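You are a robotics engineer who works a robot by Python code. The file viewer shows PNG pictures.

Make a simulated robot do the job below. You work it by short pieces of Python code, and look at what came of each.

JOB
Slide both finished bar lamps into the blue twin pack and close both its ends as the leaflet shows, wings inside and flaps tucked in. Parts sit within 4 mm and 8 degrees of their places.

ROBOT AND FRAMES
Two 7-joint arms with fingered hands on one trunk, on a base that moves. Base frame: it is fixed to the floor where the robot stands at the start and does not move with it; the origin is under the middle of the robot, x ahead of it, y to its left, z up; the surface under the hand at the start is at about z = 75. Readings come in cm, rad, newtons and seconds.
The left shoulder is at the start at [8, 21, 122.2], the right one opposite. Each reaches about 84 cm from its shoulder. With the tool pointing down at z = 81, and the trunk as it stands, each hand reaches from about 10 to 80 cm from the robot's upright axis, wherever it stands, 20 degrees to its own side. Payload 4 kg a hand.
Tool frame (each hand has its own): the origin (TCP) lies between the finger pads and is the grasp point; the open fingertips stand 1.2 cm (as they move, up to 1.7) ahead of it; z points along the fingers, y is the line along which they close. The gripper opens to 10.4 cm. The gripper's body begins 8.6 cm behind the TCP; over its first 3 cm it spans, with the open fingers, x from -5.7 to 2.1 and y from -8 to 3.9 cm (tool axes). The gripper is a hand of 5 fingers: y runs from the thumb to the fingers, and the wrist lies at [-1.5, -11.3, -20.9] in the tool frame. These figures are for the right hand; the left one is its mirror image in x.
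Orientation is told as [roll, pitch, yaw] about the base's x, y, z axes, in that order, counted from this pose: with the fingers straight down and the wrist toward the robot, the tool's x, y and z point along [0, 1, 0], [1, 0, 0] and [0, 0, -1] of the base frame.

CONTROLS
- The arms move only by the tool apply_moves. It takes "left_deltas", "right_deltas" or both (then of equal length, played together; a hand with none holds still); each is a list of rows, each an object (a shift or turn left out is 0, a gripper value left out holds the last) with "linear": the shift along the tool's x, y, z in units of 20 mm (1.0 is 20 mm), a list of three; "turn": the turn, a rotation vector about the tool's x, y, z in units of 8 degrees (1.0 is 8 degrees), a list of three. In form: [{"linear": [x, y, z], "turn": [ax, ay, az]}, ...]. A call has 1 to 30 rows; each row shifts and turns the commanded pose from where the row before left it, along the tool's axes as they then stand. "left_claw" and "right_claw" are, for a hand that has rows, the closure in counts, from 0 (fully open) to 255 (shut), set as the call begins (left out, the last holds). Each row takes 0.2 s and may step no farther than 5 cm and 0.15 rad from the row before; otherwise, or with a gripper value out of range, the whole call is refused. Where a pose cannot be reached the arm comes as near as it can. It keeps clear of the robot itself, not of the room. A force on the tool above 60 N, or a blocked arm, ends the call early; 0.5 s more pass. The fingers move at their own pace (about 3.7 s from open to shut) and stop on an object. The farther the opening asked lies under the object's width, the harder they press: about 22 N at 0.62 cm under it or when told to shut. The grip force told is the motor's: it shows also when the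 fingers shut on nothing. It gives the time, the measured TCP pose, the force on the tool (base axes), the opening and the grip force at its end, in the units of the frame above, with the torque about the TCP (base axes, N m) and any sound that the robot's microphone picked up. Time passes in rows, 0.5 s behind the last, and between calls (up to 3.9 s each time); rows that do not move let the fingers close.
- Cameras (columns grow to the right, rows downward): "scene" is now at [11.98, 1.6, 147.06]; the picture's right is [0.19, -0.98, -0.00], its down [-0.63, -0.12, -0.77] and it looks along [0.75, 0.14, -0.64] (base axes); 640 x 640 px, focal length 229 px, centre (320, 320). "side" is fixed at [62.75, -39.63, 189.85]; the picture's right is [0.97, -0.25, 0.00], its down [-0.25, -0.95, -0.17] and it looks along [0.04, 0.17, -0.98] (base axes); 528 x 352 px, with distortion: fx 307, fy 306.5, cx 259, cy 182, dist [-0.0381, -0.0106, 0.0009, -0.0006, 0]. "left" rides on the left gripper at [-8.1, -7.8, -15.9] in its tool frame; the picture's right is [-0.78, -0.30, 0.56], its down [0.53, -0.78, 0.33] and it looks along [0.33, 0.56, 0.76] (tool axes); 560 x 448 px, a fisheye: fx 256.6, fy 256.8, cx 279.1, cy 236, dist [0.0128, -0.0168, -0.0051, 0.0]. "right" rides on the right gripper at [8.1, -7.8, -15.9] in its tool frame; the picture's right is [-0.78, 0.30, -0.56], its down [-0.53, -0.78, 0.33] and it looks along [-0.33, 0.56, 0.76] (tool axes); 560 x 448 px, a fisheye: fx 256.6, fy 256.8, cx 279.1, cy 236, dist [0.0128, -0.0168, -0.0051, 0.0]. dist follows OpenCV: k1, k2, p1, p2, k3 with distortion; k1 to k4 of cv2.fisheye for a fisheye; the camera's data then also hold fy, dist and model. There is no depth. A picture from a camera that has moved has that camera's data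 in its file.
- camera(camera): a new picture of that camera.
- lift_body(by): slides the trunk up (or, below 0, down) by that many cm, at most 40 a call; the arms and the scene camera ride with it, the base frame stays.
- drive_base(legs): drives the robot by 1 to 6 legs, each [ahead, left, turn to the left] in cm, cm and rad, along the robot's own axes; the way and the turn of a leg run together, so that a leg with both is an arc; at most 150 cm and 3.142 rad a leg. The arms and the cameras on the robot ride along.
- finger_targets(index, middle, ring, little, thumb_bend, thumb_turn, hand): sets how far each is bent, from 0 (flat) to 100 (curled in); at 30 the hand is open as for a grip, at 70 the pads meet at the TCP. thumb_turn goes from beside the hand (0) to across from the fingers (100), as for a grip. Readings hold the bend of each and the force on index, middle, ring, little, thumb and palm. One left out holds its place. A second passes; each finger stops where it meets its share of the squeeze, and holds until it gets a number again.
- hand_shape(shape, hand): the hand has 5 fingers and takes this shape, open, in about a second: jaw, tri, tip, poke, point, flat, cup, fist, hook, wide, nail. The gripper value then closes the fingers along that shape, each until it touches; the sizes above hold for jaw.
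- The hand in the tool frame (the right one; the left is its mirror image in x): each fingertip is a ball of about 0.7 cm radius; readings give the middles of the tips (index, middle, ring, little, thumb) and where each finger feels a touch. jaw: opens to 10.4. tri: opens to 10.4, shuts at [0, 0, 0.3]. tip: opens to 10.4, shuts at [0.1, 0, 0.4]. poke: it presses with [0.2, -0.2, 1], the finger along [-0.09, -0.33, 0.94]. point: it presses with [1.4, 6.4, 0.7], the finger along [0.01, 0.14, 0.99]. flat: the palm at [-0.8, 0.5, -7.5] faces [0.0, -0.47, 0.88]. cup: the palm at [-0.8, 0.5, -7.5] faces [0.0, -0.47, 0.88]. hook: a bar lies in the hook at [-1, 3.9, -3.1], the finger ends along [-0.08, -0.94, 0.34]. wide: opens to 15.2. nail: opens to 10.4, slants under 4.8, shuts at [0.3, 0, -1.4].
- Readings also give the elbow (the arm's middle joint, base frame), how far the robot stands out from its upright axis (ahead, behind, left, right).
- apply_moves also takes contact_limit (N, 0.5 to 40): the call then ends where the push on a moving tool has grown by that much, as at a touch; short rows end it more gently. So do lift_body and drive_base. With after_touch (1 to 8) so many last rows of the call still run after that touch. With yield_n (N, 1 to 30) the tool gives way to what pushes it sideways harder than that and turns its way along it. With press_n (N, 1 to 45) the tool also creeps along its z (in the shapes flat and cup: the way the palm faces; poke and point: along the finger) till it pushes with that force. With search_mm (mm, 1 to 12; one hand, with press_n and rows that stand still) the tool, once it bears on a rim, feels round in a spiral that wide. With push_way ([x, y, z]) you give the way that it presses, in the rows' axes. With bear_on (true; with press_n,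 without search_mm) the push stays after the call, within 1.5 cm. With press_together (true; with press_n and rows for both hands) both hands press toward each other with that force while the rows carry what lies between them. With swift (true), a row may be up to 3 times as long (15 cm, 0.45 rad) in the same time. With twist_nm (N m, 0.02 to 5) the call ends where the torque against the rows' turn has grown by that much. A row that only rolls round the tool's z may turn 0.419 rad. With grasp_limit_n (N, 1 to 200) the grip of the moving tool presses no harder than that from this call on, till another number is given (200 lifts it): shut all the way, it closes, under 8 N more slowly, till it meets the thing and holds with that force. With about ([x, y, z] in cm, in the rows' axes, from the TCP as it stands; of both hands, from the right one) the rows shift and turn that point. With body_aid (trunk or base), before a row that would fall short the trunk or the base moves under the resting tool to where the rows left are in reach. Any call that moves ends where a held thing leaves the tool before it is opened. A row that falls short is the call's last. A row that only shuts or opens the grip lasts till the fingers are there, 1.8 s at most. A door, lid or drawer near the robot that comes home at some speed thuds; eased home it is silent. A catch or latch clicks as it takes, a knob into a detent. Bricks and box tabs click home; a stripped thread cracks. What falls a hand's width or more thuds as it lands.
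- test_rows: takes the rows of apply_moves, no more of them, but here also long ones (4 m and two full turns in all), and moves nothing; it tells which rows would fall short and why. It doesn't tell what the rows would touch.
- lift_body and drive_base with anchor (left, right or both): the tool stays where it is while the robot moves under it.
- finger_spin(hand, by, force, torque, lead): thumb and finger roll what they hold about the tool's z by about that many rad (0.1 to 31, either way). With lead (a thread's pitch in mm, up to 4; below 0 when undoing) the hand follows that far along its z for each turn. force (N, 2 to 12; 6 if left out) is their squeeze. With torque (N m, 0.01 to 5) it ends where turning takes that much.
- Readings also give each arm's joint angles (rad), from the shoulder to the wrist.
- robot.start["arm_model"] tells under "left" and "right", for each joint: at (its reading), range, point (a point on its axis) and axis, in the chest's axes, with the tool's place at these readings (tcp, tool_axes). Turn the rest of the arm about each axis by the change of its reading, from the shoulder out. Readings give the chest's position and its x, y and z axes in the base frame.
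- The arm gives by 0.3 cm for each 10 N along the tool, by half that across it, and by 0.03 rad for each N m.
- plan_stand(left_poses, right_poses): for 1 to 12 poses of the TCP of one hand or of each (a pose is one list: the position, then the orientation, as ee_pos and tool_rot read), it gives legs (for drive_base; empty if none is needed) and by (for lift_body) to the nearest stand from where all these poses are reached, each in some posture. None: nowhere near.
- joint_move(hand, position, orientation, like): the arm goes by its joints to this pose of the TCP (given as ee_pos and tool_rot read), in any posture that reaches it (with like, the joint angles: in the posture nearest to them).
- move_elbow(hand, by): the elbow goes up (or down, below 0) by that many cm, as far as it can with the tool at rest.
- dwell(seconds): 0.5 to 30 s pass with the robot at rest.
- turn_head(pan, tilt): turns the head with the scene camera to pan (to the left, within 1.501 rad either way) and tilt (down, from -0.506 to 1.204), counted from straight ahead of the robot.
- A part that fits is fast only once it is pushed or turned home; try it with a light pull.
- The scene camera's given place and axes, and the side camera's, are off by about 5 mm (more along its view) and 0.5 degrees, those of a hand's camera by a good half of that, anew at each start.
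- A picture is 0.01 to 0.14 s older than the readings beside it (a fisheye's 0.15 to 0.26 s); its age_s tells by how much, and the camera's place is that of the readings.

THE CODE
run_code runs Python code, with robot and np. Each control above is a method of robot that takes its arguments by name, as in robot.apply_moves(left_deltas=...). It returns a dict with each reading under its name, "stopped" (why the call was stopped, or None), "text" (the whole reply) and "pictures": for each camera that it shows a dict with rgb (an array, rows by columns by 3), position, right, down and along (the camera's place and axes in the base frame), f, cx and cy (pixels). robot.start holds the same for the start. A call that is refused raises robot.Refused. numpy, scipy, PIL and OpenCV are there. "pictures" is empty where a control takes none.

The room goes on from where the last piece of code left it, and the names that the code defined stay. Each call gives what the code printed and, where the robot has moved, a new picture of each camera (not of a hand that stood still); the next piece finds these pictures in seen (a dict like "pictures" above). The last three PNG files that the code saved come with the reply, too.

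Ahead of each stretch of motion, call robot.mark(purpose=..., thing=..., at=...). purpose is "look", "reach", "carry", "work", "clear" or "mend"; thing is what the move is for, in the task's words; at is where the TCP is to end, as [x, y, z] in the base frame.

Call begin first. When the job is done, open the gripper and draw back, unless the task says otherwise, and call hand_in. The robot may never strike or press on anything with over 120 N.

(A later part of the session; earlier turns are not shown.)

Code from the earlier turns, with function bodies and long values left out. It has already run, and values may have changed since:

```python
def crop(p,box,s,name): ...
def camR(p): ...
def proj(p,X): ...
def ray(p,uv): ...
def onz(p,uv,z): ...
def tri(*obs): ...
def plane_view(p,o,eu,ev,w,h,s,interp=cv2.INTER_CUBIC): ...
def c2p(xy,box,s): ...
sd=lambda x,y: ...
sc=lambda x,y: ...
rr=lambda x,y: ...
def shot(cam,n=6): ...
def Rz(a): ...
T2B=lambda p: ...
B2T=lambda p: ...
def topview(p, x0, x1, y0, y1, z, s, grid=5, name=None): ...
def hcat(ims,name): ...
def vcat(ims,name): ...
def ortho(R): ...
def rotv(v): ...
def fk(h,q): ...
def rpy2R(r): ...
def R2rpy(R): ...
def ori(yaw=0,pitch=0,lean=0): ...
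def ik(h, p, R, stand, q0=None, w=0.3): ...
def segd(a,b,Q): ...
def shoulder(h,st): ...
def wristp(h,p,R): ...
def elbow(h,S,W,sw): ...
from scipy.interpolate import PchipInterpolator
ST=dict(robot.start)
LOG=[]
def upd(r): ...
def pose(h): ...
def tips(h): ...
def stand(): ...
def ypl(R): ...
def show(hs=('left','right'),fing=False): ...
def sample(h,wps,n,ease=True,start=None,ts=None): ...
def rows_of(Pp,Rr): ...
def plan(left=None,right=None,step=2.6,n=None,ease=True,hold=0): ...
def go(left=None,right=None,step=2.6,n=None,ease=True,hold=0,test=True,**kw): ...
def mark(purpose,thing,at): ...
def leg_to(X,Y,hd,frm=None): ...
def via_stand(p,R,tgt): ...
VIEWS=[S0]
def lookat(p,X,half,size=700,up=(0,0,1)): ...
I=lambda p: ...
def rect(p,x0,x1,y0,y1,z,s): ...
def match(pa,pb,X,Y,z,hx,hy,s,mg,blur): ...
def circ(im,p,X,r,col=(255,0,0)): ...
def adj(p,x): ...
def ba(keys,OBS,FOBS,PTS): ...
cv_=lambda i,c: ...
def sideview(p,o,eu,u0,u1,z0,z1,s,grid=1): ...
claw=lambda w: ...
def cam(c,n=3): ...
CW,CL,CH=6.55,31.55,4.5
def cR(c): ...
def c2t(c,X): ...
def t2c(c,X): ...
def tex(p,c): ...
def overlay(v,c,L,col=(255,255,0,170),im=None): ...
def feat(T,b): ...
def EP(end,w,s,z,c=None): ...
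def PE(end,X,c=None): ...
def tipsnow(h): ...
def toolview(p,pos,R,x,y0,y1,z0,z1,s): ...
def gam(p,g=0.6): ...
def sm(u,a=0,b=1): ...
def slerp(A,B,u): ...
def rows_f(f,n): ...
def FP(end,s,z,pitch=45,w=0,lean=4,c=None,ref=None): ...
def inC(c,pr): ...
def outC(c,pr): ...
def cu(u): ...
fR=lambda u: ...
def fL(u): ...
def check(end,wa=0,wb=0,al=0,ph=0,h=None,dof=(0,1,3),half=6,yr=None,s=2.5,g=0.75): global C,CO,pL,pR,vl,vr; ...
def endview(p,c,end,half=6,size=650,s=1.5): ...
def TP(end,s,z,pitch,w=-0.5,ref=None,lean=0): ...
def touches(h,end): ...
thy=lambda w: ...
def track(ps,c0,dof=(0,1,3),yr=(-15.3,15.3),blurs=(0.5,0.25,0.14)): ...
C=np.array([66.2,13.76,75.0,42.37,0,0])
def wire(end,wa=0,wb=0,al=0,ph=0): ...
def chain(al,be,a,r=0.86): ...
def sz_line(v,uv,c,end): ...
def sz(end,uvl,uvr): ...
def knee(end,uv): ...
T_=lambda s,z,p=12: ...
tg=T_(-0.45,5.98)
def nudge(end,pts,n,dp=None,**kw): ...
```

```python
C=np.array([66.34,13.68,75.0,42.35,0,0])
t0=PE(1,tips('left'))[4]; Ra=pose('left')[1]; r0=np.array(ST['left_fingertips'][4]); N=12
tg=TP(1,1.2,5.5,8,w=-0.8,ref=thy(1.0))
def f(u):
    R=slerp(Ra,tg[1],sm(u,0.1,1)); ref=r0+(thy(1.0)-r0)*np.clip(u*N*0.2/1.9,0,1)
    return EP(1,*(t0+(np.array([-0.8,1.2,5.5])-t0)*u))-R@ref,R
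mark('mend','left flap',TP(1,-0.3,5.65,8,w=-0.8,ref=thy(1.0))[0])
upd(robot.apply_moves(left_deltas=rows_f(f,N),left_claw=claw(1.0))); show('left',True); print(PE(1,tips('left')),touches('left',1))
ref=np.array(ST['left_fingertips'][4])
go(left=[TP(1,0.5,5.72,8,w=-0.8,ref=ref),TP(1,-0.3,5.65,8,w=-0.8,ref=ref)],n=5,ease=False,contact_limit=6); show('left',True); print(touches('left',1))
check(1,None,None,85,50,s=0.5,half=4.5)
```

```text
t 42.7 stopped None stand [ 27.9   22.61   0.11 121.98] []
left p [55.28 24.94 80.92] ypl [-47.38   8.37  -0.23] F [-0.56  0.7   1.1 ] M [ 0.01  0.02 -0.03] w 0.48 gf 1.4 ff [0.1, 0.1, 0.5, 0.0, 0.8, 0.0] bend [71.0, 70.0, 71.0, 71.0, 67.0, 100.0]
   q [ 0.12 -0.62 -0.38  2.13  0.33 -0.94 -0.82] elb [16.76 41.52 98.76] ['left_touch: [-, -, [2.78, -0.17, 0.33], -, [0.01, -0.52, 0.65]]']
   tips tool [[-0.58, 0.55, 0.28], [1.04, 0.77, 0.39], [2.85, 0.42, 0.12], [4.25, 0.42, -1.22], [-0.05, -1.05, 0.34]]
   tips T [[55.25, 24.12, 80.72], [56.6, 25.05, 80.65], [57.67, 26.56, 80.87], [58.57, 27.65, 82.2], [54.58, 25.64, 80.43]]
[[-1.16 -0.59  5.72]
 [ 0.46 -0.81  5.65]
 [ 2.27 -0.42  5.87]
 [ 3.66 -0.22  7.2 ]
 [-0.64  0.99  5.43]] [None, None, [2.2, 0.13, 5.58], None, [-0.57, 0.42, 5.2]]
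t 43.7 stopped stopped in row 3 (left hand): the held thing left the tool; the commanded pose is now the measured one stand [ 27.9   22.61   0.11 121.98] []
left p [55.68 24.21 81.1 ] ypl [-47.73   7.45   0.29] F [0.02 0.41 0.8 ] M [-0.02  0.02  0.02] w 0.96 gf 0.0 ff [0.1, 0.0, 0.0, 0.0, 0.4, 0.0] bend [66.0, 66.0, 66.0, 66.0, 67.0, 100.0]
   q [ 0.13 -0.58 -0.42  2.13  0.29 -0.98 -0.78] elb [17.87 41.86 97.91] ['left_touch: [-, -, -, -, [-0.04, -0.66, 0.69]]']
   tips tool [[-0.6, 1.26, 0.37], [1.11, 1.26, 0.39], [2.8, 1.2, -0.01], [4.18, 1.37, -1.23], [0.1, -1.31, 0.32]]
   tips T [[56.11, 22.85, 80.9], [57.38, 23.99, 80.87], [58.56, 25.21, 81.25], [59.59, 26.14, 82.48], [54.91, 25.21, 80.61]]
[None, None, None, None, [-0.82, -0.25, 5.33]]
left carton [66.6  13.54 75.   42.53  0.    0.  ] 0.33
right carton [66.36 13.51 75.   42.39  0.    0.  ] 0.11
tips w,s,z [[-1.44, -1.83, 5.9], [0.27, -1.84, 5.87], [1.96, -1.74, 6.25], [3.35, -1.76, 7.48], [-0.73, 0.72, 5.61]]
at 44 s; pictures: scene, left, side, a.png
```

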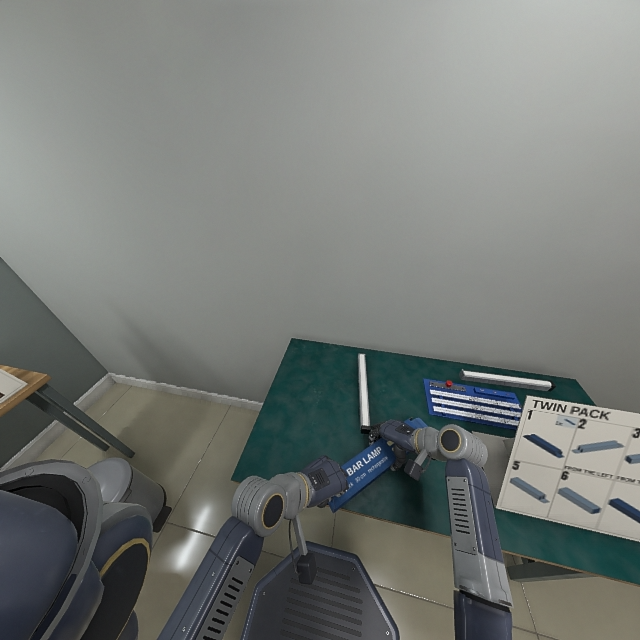

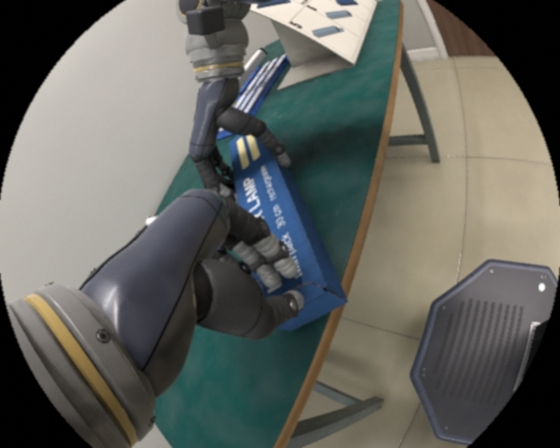

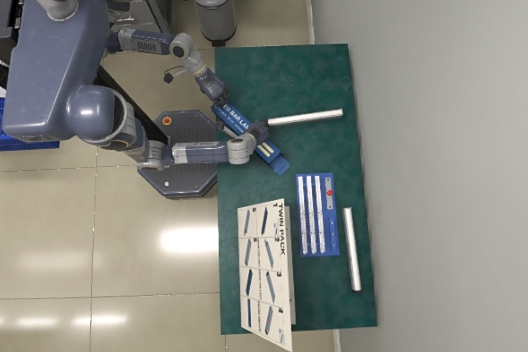

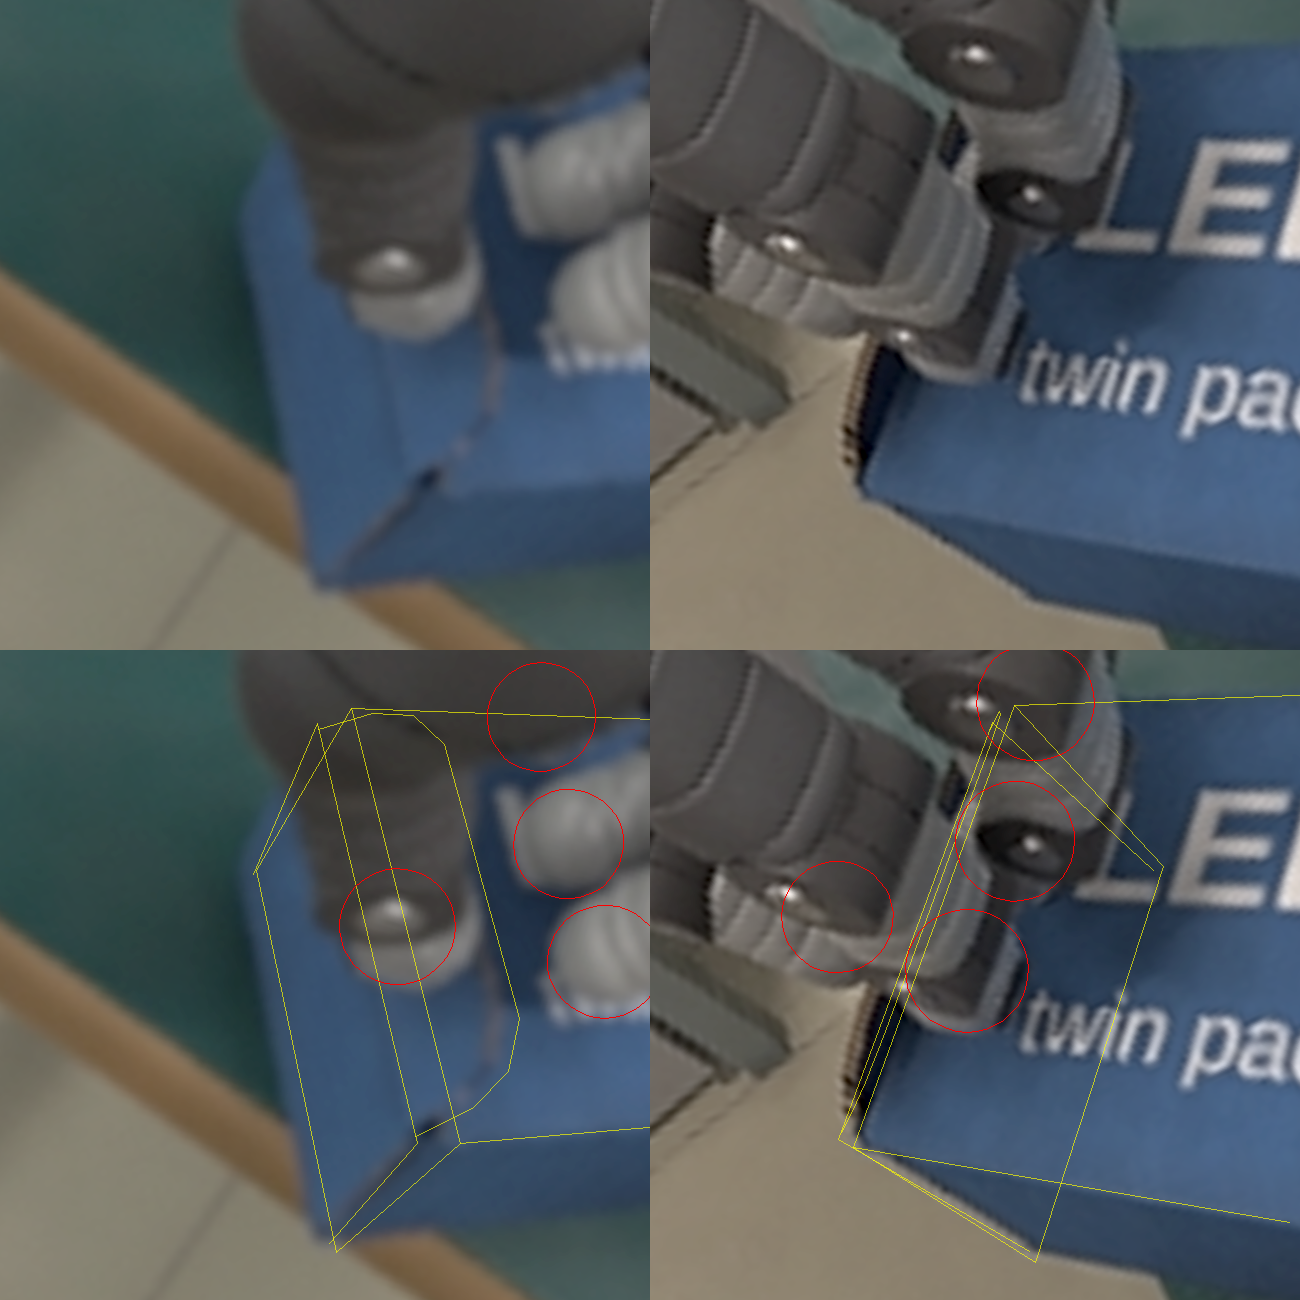

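```python
C=np.array([66.36,13.62,75.0,42.37,0,0]); CF=C.copy()
mark('mend','left flap',pose('left')[0]+cR(C)@[0,-.3,-.1])
nudge(1,[(-0.65,-0.05)],3,contact_limit=6)
nudge(1,[(0.3,-0.05)],3,left_claw=255)
show('left',True)
check(1,None,None,85,50,s=0.5,half=4.5,dof=None)
```

```text
t 44.8 stopped None stand [ 27.9   22.61   0.11 121.98] []
left p [56.05 23.77 81.19] ypl [-47.73   7.45   0.17] F [-2.45  1.43  0.8 ] M [0.03 0.02 0.02] w 1.11 gf 0.1 ff [0.1, 0.0, 0.2, 0.1, 2.6, 0.0] bend [66.0, 66.0, 66.0, 66.0, 66.0, 100.0]
   q [ 0.14 -0.56 -0.45  2.12  0.27 -0.98 -0.75] elb [18.16 41.89 97.59] ['left_touch: [-, -, -, -, [-0.03, -1.07, 0.73]]']
[None, None, None, None, [-0.81, -0.36, 5.33]] [-0.01, -1.62, 0.37]
t 46.3 stopped None stand [ 27.9   22.61   0.11 121.98] []
left p [55.76 24.05 81.17] ypl [-47.84   7.45   0.17] F [-2.53  1.82  0.6 ] M [ 0.04 -0.   -0.01] w 0.16 gf 5.0 ff [0.0, 0.1, 0.0, 0.1, 3.0, 0.0] bend [71.0, 72.0, 72.0, 72.0, 68.0, 100.0]
   q [ 0.14 -0.57 -0.43  2.12  0.28 -0.98 -0.76] elb [18.24 41.72 97.89] ['left_touch: [-, -, -, -, [-0.05, -0.48, 0.65]]']
[None, None, None, None, [-0.85, -0.53, 5.46]] [0.05, -0.91, 0.15]
t 46.3 stopped None stand [ 27.9   22.61   0.11 121.98] []
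left p [55.76 24.05 81.17] ypl [-47.84   7.45   0.17] F [-2.53  1.82  0.6 ] M [ 0.04 -0.   -0.01] w 0.16 gf 5.0 ff [0.0, 0.1, 0.0, 0.1, 3.0, 0.0] bend [71.0, 72.0, 72.0, 72.0, 68.0, 100.0]
   q [ 0.14 -0.57 -0.43  2.12  0.28 -0.98 -0.76] elb [18.24 41.72 97.89] ['left_touch: [-, -, -, -, [-0.05, -0.48, 0.65]]']
   tips tool [[-0.6, 0.25, 0.28], [1.08, 0.04, 0.32], [2.84, 0.0, -0.04], [4.2, 0.13, -1.28], [0.05, -0.91, 0.15]]
   tips T [[55.5, 23.44, 80.93], [56.61, 24.72, 80.85], [57.86, 25.96, 81.2], [58.85, 26.9, 82.44], [55.2, 24.74, 80.9]]
left carton [66.36 13.62 75.   42.37  0.    0.  ] 0
right carton [66.36 13.62 75.   42.37  0.    0.  ] 0
tips w,s,z [[-1.4, -1.2, 5.93], [0.28, -1.01, 5.85], [2.04, -0.93, 6.2], [3.4, -0.9, 7.44], [-0.75, -0.04, 5.9]]
at 46 s; pictures: scene, left, side, a.png
```

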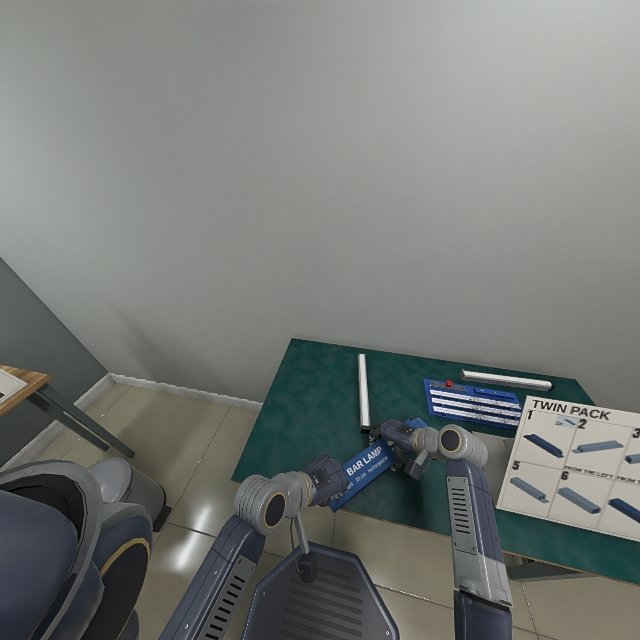

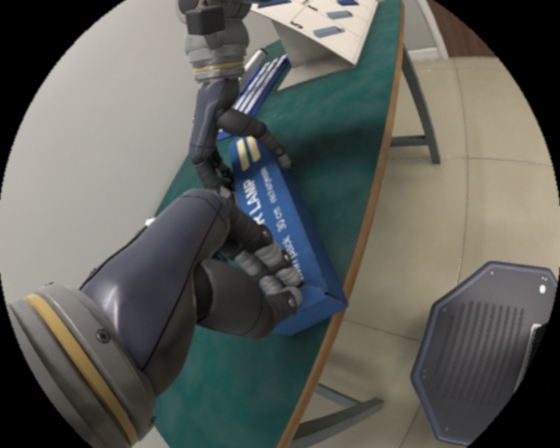

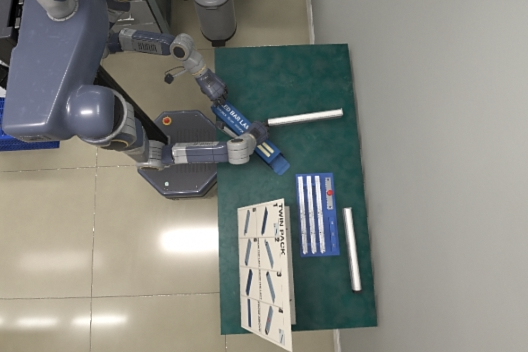

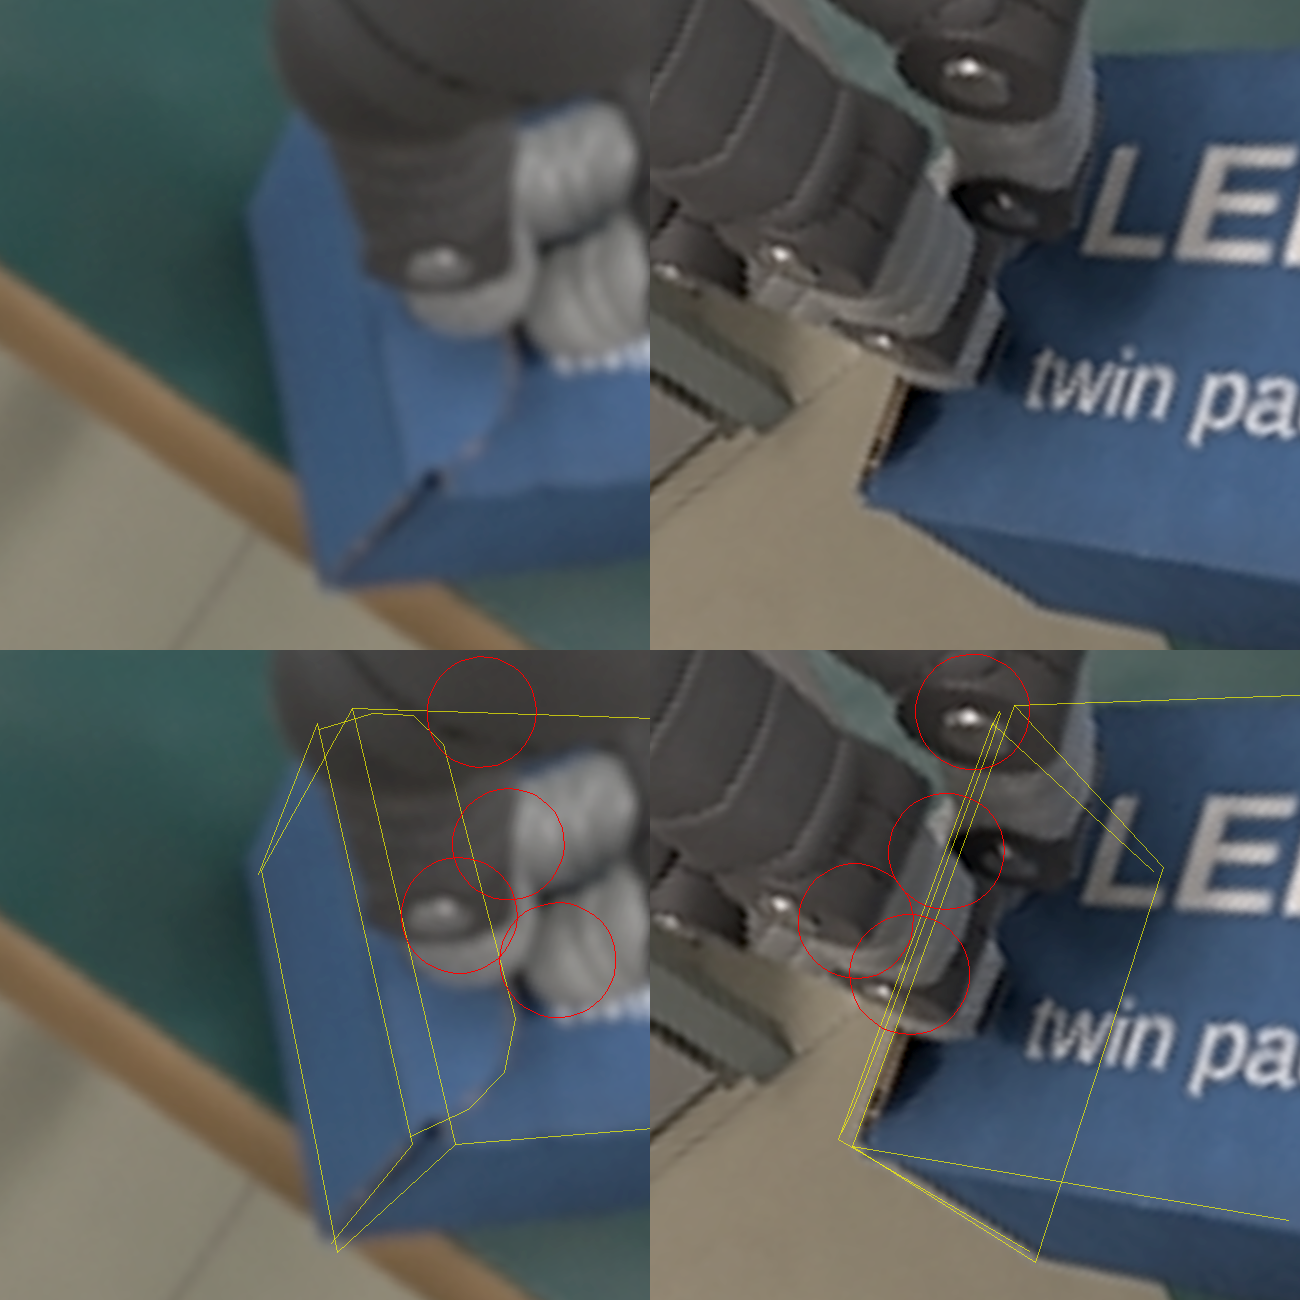

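```python
mark('work','left flap',pose('left')[0]+cR(C)@[0,2.75,-1.4])
nudge(1,[(1.05,-0.42),(2.1,-0.84),(2.75,-1.4)],8,dp=[0,2,7],contact_limit=8)
check(1,None,None,47,102,s=1.5,half=4.5,dof=None)
```

```text
t 48.4 stopped None stand [ 27.9   22.61   0.11 121.98] []
left p [53.95 26.07 79.94] ypl [-48.07  14.55   0.34] F [-0.85  1.15  1.6 ] M [ 0.01 -0.04 -0.02] w 0.0 gf 7.7 ff [0.0, 0.0, 0.0, 0.0, 0.1, 0.0] bend [71.0, 72.0, 71.0, 71.0, 69.0, 100.0]
   q [-0.01 -0.72 -0.18  2.09  0.66 -0.78 -1.07] elb [ 14.97  43.88 100.73] []
None [-0.04, -0.68, 0.22]
left carton [66.36 13.62 75.   42.37  0.    0.  ] 0
right carton [66.36 13.62 75.   42.37  0.    0.  ] 0
tips w,s,z [[-1.33, 1.29, 4.73], [0.3, 1.65, 4.63], [2.09, 1.49, 4.98], [3.51, 1.57, 6.23], [-0.81, 2.38, 4.56]]
at 49 s; pictures: scene, left, side, a.png
```

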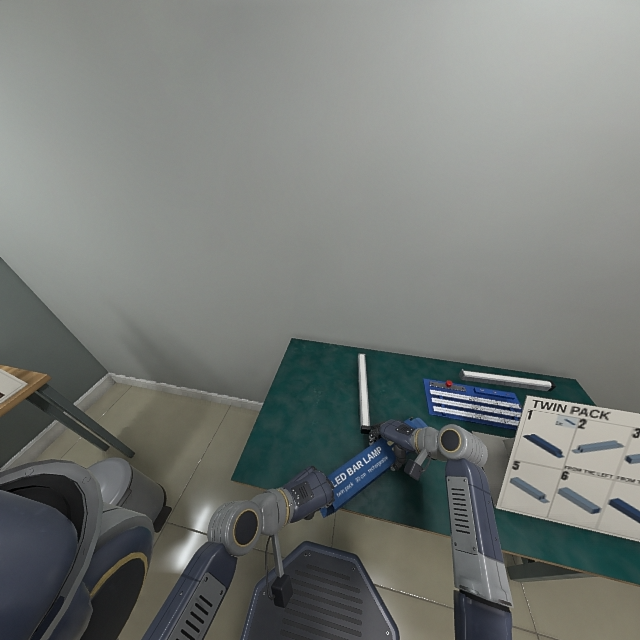

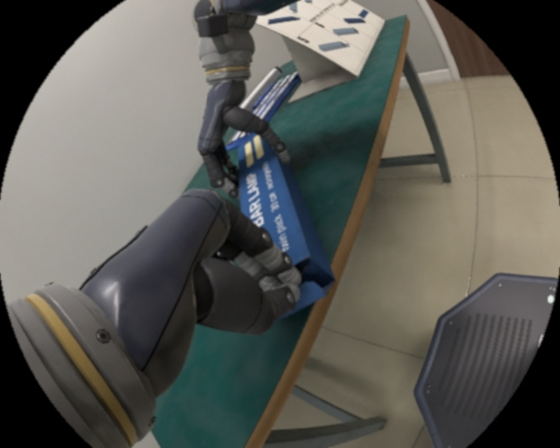

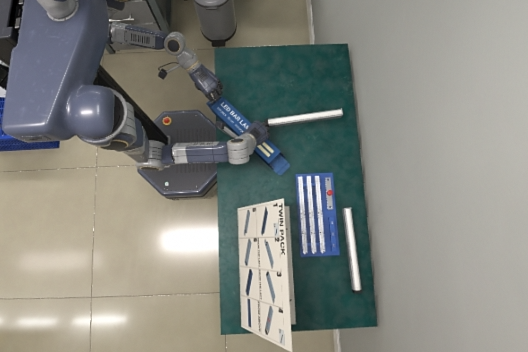

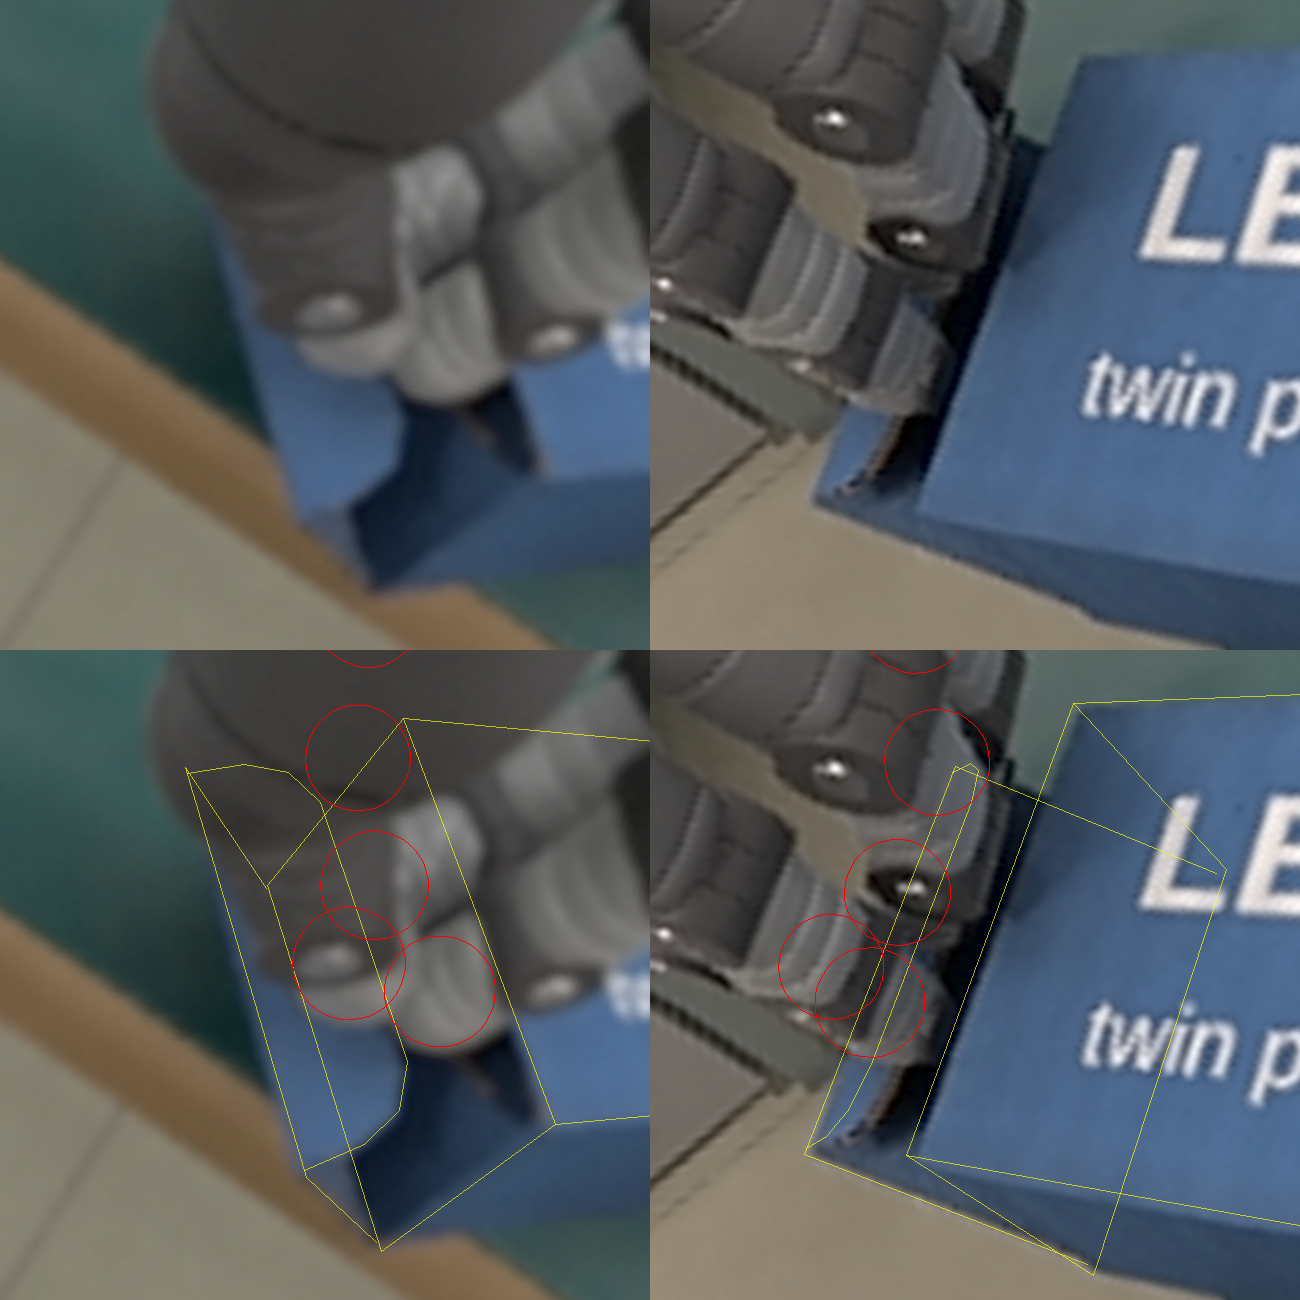

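```python
mark('work','left flap',pose('left')[0]+cR(C)@[0,.45,-.72])
nudge(1,[(0.45,-0.72)],3,dp=[8],contact_limit=6)
print(PE(1,tips('left')))
check(1,None,None,38,120,s=1.5,half=4.5,dof=None)
```

```text
t 49.8 stopped None stand [ 27.9   22.61   0.11 121.97] []
left p [53.65 26.48 79.14] ypl [-48.13  22.35  -0.06] F [0.57 0.22 0.7 ] M [ 0.   -0.02  0.03] w 0.0 gf 3.3 ff [0.0, 0.1, 0.0, 0.0, 0.0, 0.1] bend [71.0, 71.0, 71.0, 71.0, 69.0, 100.0]
   q [-0.16 -0.77 -0.04  2.01  1.07 -0.61 -1.38] elb [ 13.96  46.77 102.07] []
None [-0.04, -0.68, 0.22]
[[-1.27  1.71  3.98]
 [ 0.42  1.95  3.89]
 [ 2.14  1.8   4.23]
 [ 3.48  2.11  5.47]
 [-0.76  2.84  3.68]]
left carton [66.36 13.62 75.   42.37  0.    0.  ] 0
right carton [66.36 13.62 75.   42.37  0.    0.  ] 0
tips w,s,z [[-1.27, 1.71, 3.98], [0.42, 1.95, 3.89], [2.14, 1.8, 4.23], [3.48, 2.11, 5.47], [-0.76, 2.84, 3.68]]
at 50 s; pictures: scene, left, side, a.png
```

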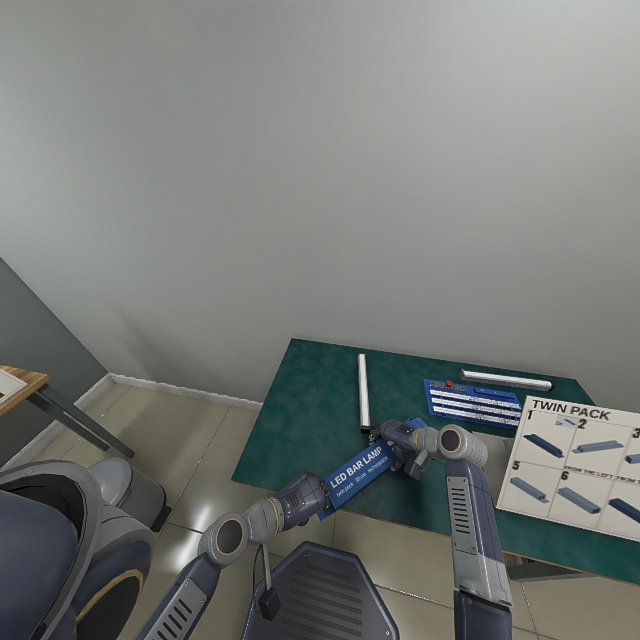

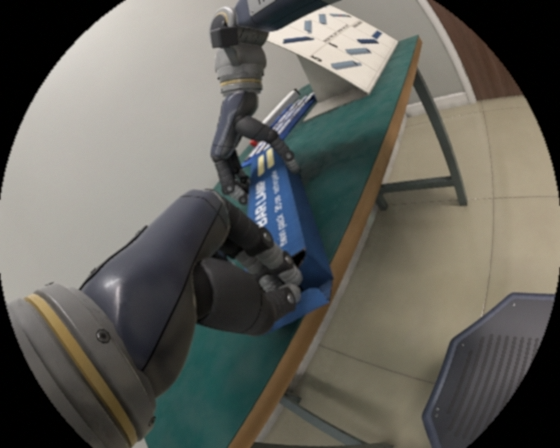

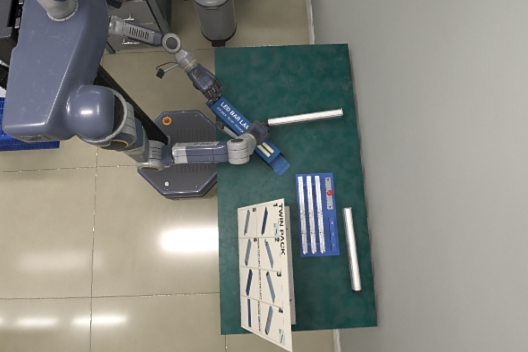

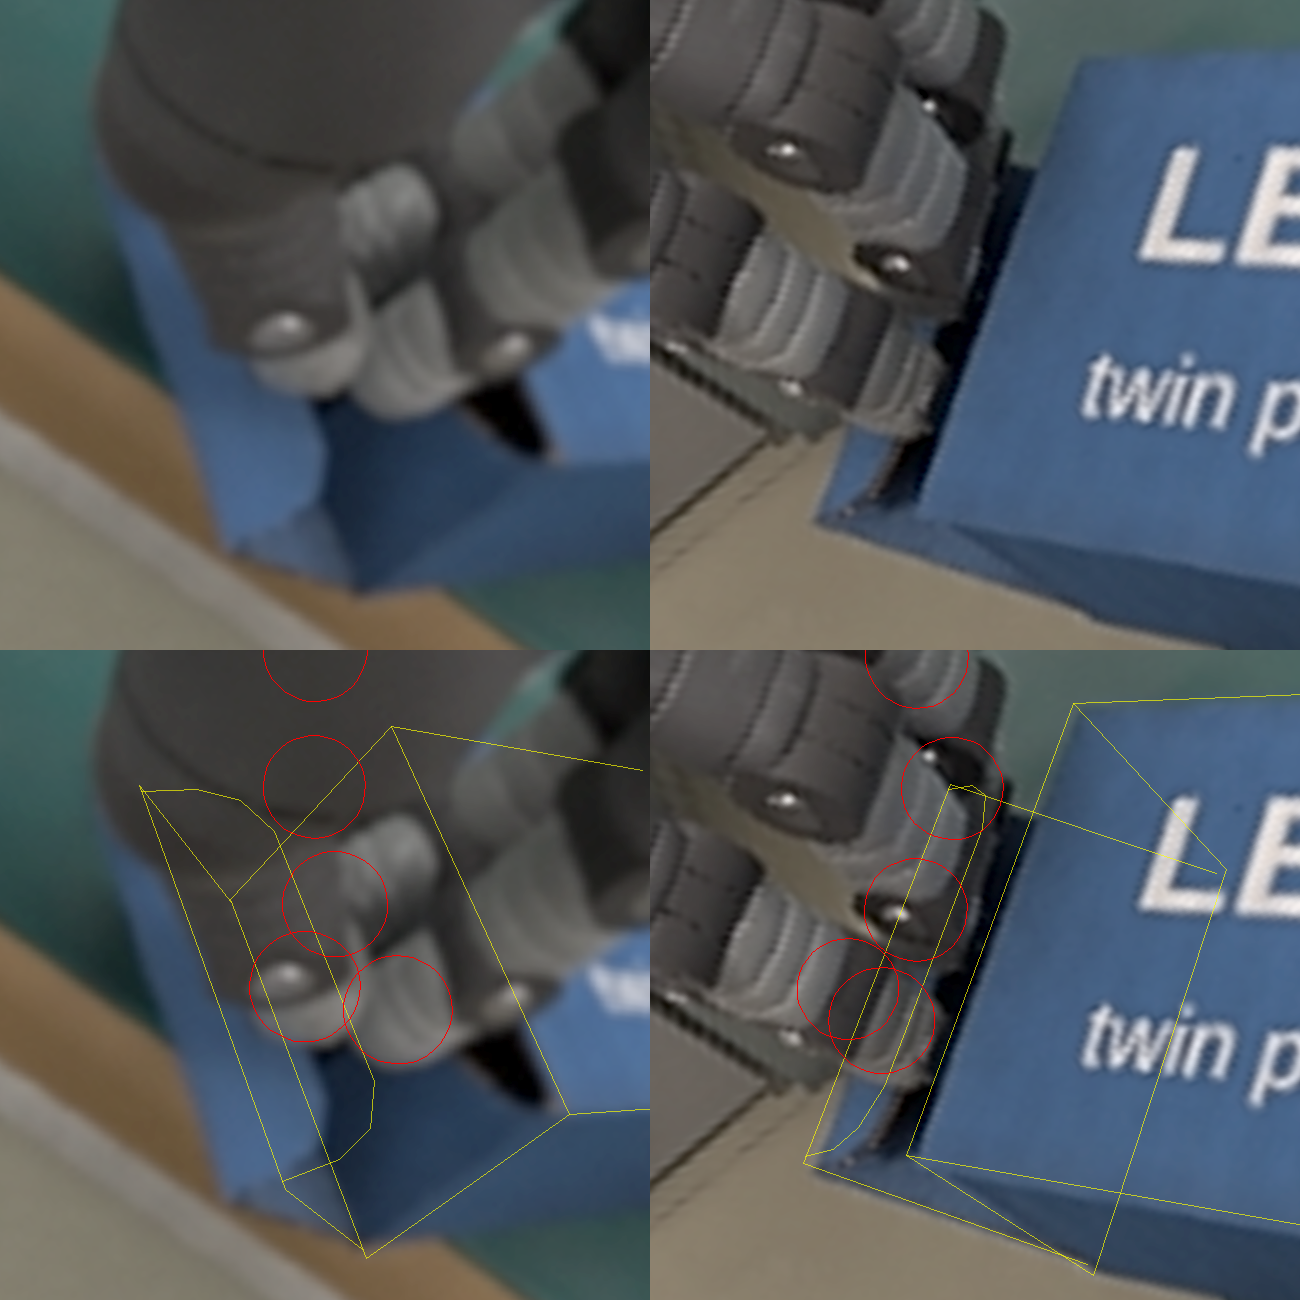

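```python
C=np.array([66.30,13.70,75.0,42.37,0,0])
def tpath(end,pts,n,w=-0.9,wid=None,test=True,**kw):
    """absolute thumb-tip path: pts=(s,z,pitch); wid = new opening"""
    h='left' if end==1 else 'right'; p,Ra=pose(h); r0=np.array(ST[h+'_fingertips'][4]); t0=PE(end,p+Ra@r0); p0=ypl(Ra)[1]
    Q=np.array([(t0[1],t0[2],p0)]+list(pts),float)
    s=np.r_[0,np.cumsum(np.maximum(np.linalg.norm(np.diff(Q[:,:2],axis=0),axis=1),np.abs(np.diff(Q[:,2]))*0.1))]; s/=s[-1]; fq=PchipInterpolator(s,Q)
    r1=r0 if wid is None else thy(wid); Tc=max(abs(r1[1]-r0[1])/1.4,1e-3); E=ori(C[3]-90*end,p0,0).T@Ra
    def f(u):
        a,b,c=fq(u); R=ori(C[3]-90*end,c,0)@slerp(E,np.eye(3),u); ref=r0+(r1-r0)*np.clip(max(u*n*0.2/Tc,u),0,1)
        return EP(end,t0[0]+(w-t0[0])*u,a,b)-R@ref,R
    a={h+'_deltas':rows_f(f,n)}
    if test:
        t=robot.test_rows(**a)['text']
        if not t.startswith('every row is in reach'): raise RuntimeError(t)
    if wid is not None: kw[h+'_claw']=claw(wid)
    r=upd(robot.apply_moves(**a,**kw)); show(h); print(touches(h,end)); print(PE(end,tips(h)).round(2).tolist()); return r
mark('work','left flap',TP(1,3.15,3.4,55,ref=thy(1.0))[0])
tpath(1,[(2.9,4.4,27),(3.45,4.65,35),(4.15,4.15,45),(4.2,3.4,54),(3.15,3.4,55)],12,wid=1.0)
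check(1,None,None,58,75,s=1.5,half=4.5,dof=None)
```

```text
t 52.7 stopped None stand [ 27.9   22.61   0.11 121.95] []
left p [53.18 26.58 79.7 ] ypl [-46.75  55.12   0.63] F [ 0.35  0.28 -0.2 ] M [0.03 0.04 0.02] w 1.06 gf 0.0 ff [0.0, 0.0, 0.0, 0.0, 0.0, 0.0] bend [67.0, 66.0, 67.0, 66.0, 66.0, 100.0]
   q [-0.03 -0.72  0.06  1.56  2.15 -1.11 -2.44] elb [ 14.64  43.71 100.97] []
None
[[-1.68, 1.55, 5.44], [0.08, 1.6, 5.47], [1.83, 1.95, 5.67], [3.31, 2.74, 6.49], [-0.98, 3.0, 3.49]]
left carton [66.3  13.7  75.   42.37  0.    0.  ] 0
right carton [66.3  13.7  75.   42.37  0.    0.  ] 0
tips w,s,z [[-1.68, 1.55, 5.44], [0.08, 1.6, 5.47], [1.83, 1.95, 5.67], [3.31, 2.74, 6.49], [-0.98, 3.0, 3.49]]
at 53 s; pictures: scene, left, side, a.png
```

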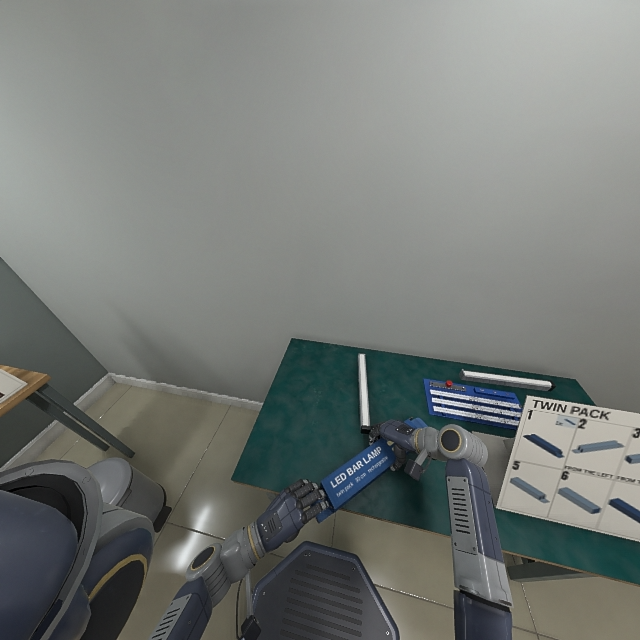

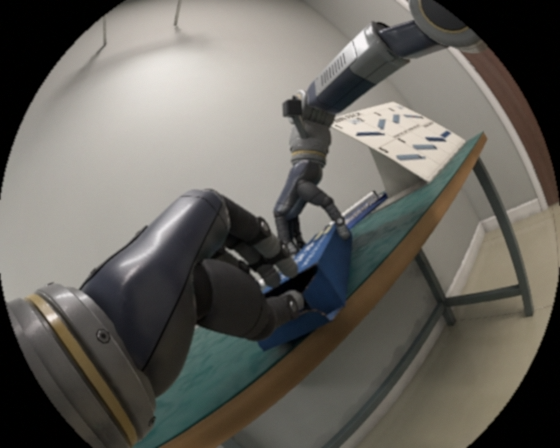

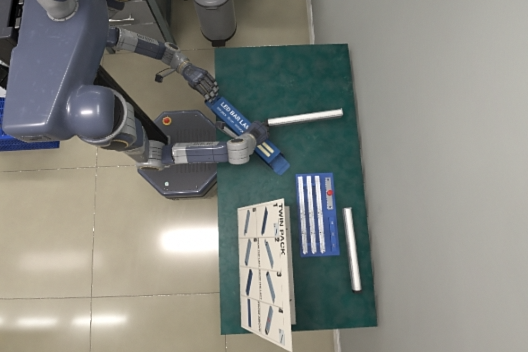

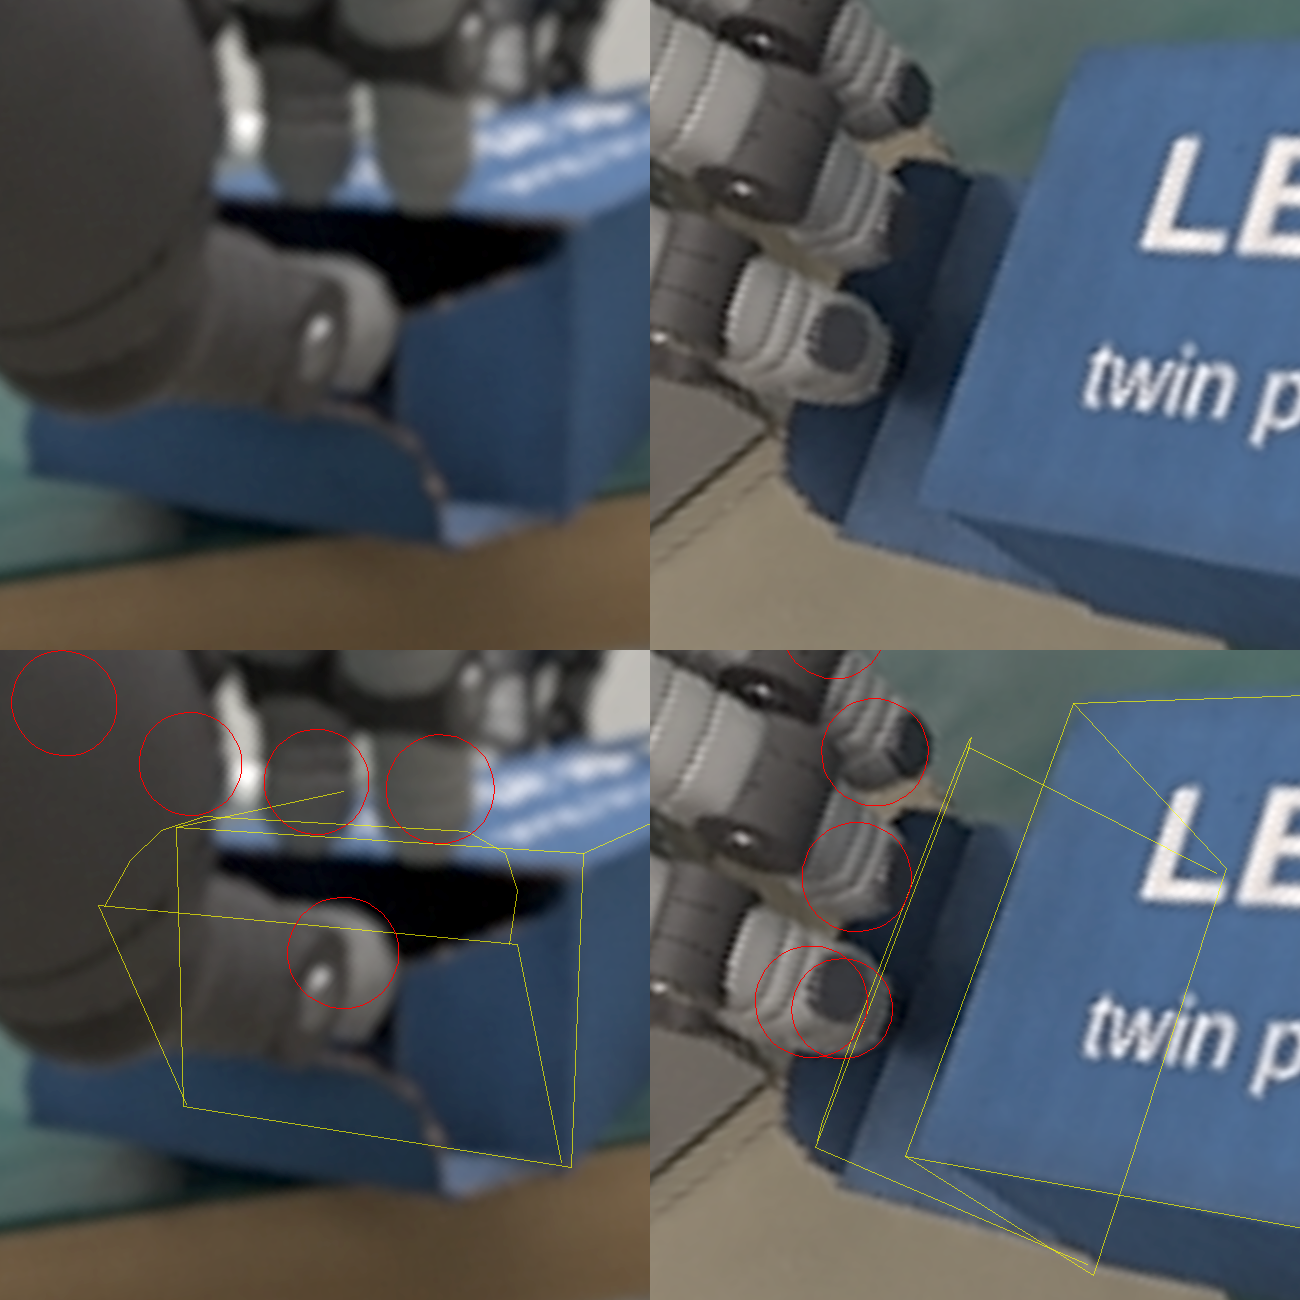

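```python
TC={}
for h in('left','right'):
    A=[];B=[]
    for i,l in((0,robot.start),(2,LOG[1])):
        p=VIEWS[i][h]; R=rpy2R(l[h+'_tool_rot']); A.append(R.T@(p['position']-np.array(l[h+'_ee_pos']))); B.append(R.T@camR(p))
    TC[h]=(A[0],B[0]); print(A)
def refresh(h):
    p=robot.camera(camera=h)['pictures'][h]; R=camR(p)@TC[h][1].T
    ST[h+'_ee_pos']=(p['position']-R@TC[h][0]).tolist(); ST[h+'_tool_rot']=R2rpy(R).tolist()
_w0=wire
def wire(end,wa=0,wb=0,al=0,ph=0):
    L=_w0(end,wa,wb,al,ph)
    for l in L[:2]:
        for q in l:
            if q[2]==CH: q[2]=4.38
    return L
_c0=check
def check(*a,**k):
    refresh('left'); refresh('right'); _c0(*a,**k)
refresh('left'); print(PE(1,tips('left')))
mark('mend','left flap',TP(1,5.9,2.7,55)[0])
tpath(1,[(5.2,3.4,55),(5.9,2.7,55)],5)
check(1,None,None,15,70,s=1.5,half=4.5,dof=None)
```

```text
[array([ -8.17,  -7.9 , -15.92]), array([ -8.15,  -7.87, -15.85])]
[array([  8.26,  -7.89, -15.84]), array([  8.1 ,  -7.82, -15.9 ])]
[[-1.64  1.5   5.24]
 [ 0.12  1.54  5.27]
 [ 1.87  1.89  5.47]
 [ 3.35  2.68  6.29]
 [-0.94  2.95  3.3 ]]
t 54.2 stopped None stand [ 27.9   22.61   0.11 122.15] []
left p [51.23 28.88 79.12] ypl [-47.84  55.35  -0.17] F [-0.63  0.07 -0.2 ] M [-0.01 -0.   -0.02] w 1.06 gf 0.0 ff [0.0, 0.1, 0.1, 0.1, 0.0, 0.0] bend [67.0, 66.0, 67.0, 66.0, 66.0, 100.0]
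   q [-0.06 -0.75  0.14  1.52  2.18 -1.2  -2.46] elb [ 14.29  44.32 101.71] []
None
[[-1.59, 4.58, 4.86], [0.17, 4.61, 4.9], [1.92, 4.95, 5.11], [3.4, 5.74, 5.94], [-0.86, 6.01, 2.91]]
left carton [66.3  13.7  75.   42.37  0.    0.  ] 0
right carton [66.3  13.7  75.   42.37  0.    0.  ] 0
tips w,s,z [[-1.5, 4.46, 4.91], [0.26, 4.49, 4.95], [2.01, 4.83, 5.17], [3.49, 5.61, 6.0], [-0.78, 5.89, 2.97]]
at 54 s; pictures: scene, left, side, a.png
```

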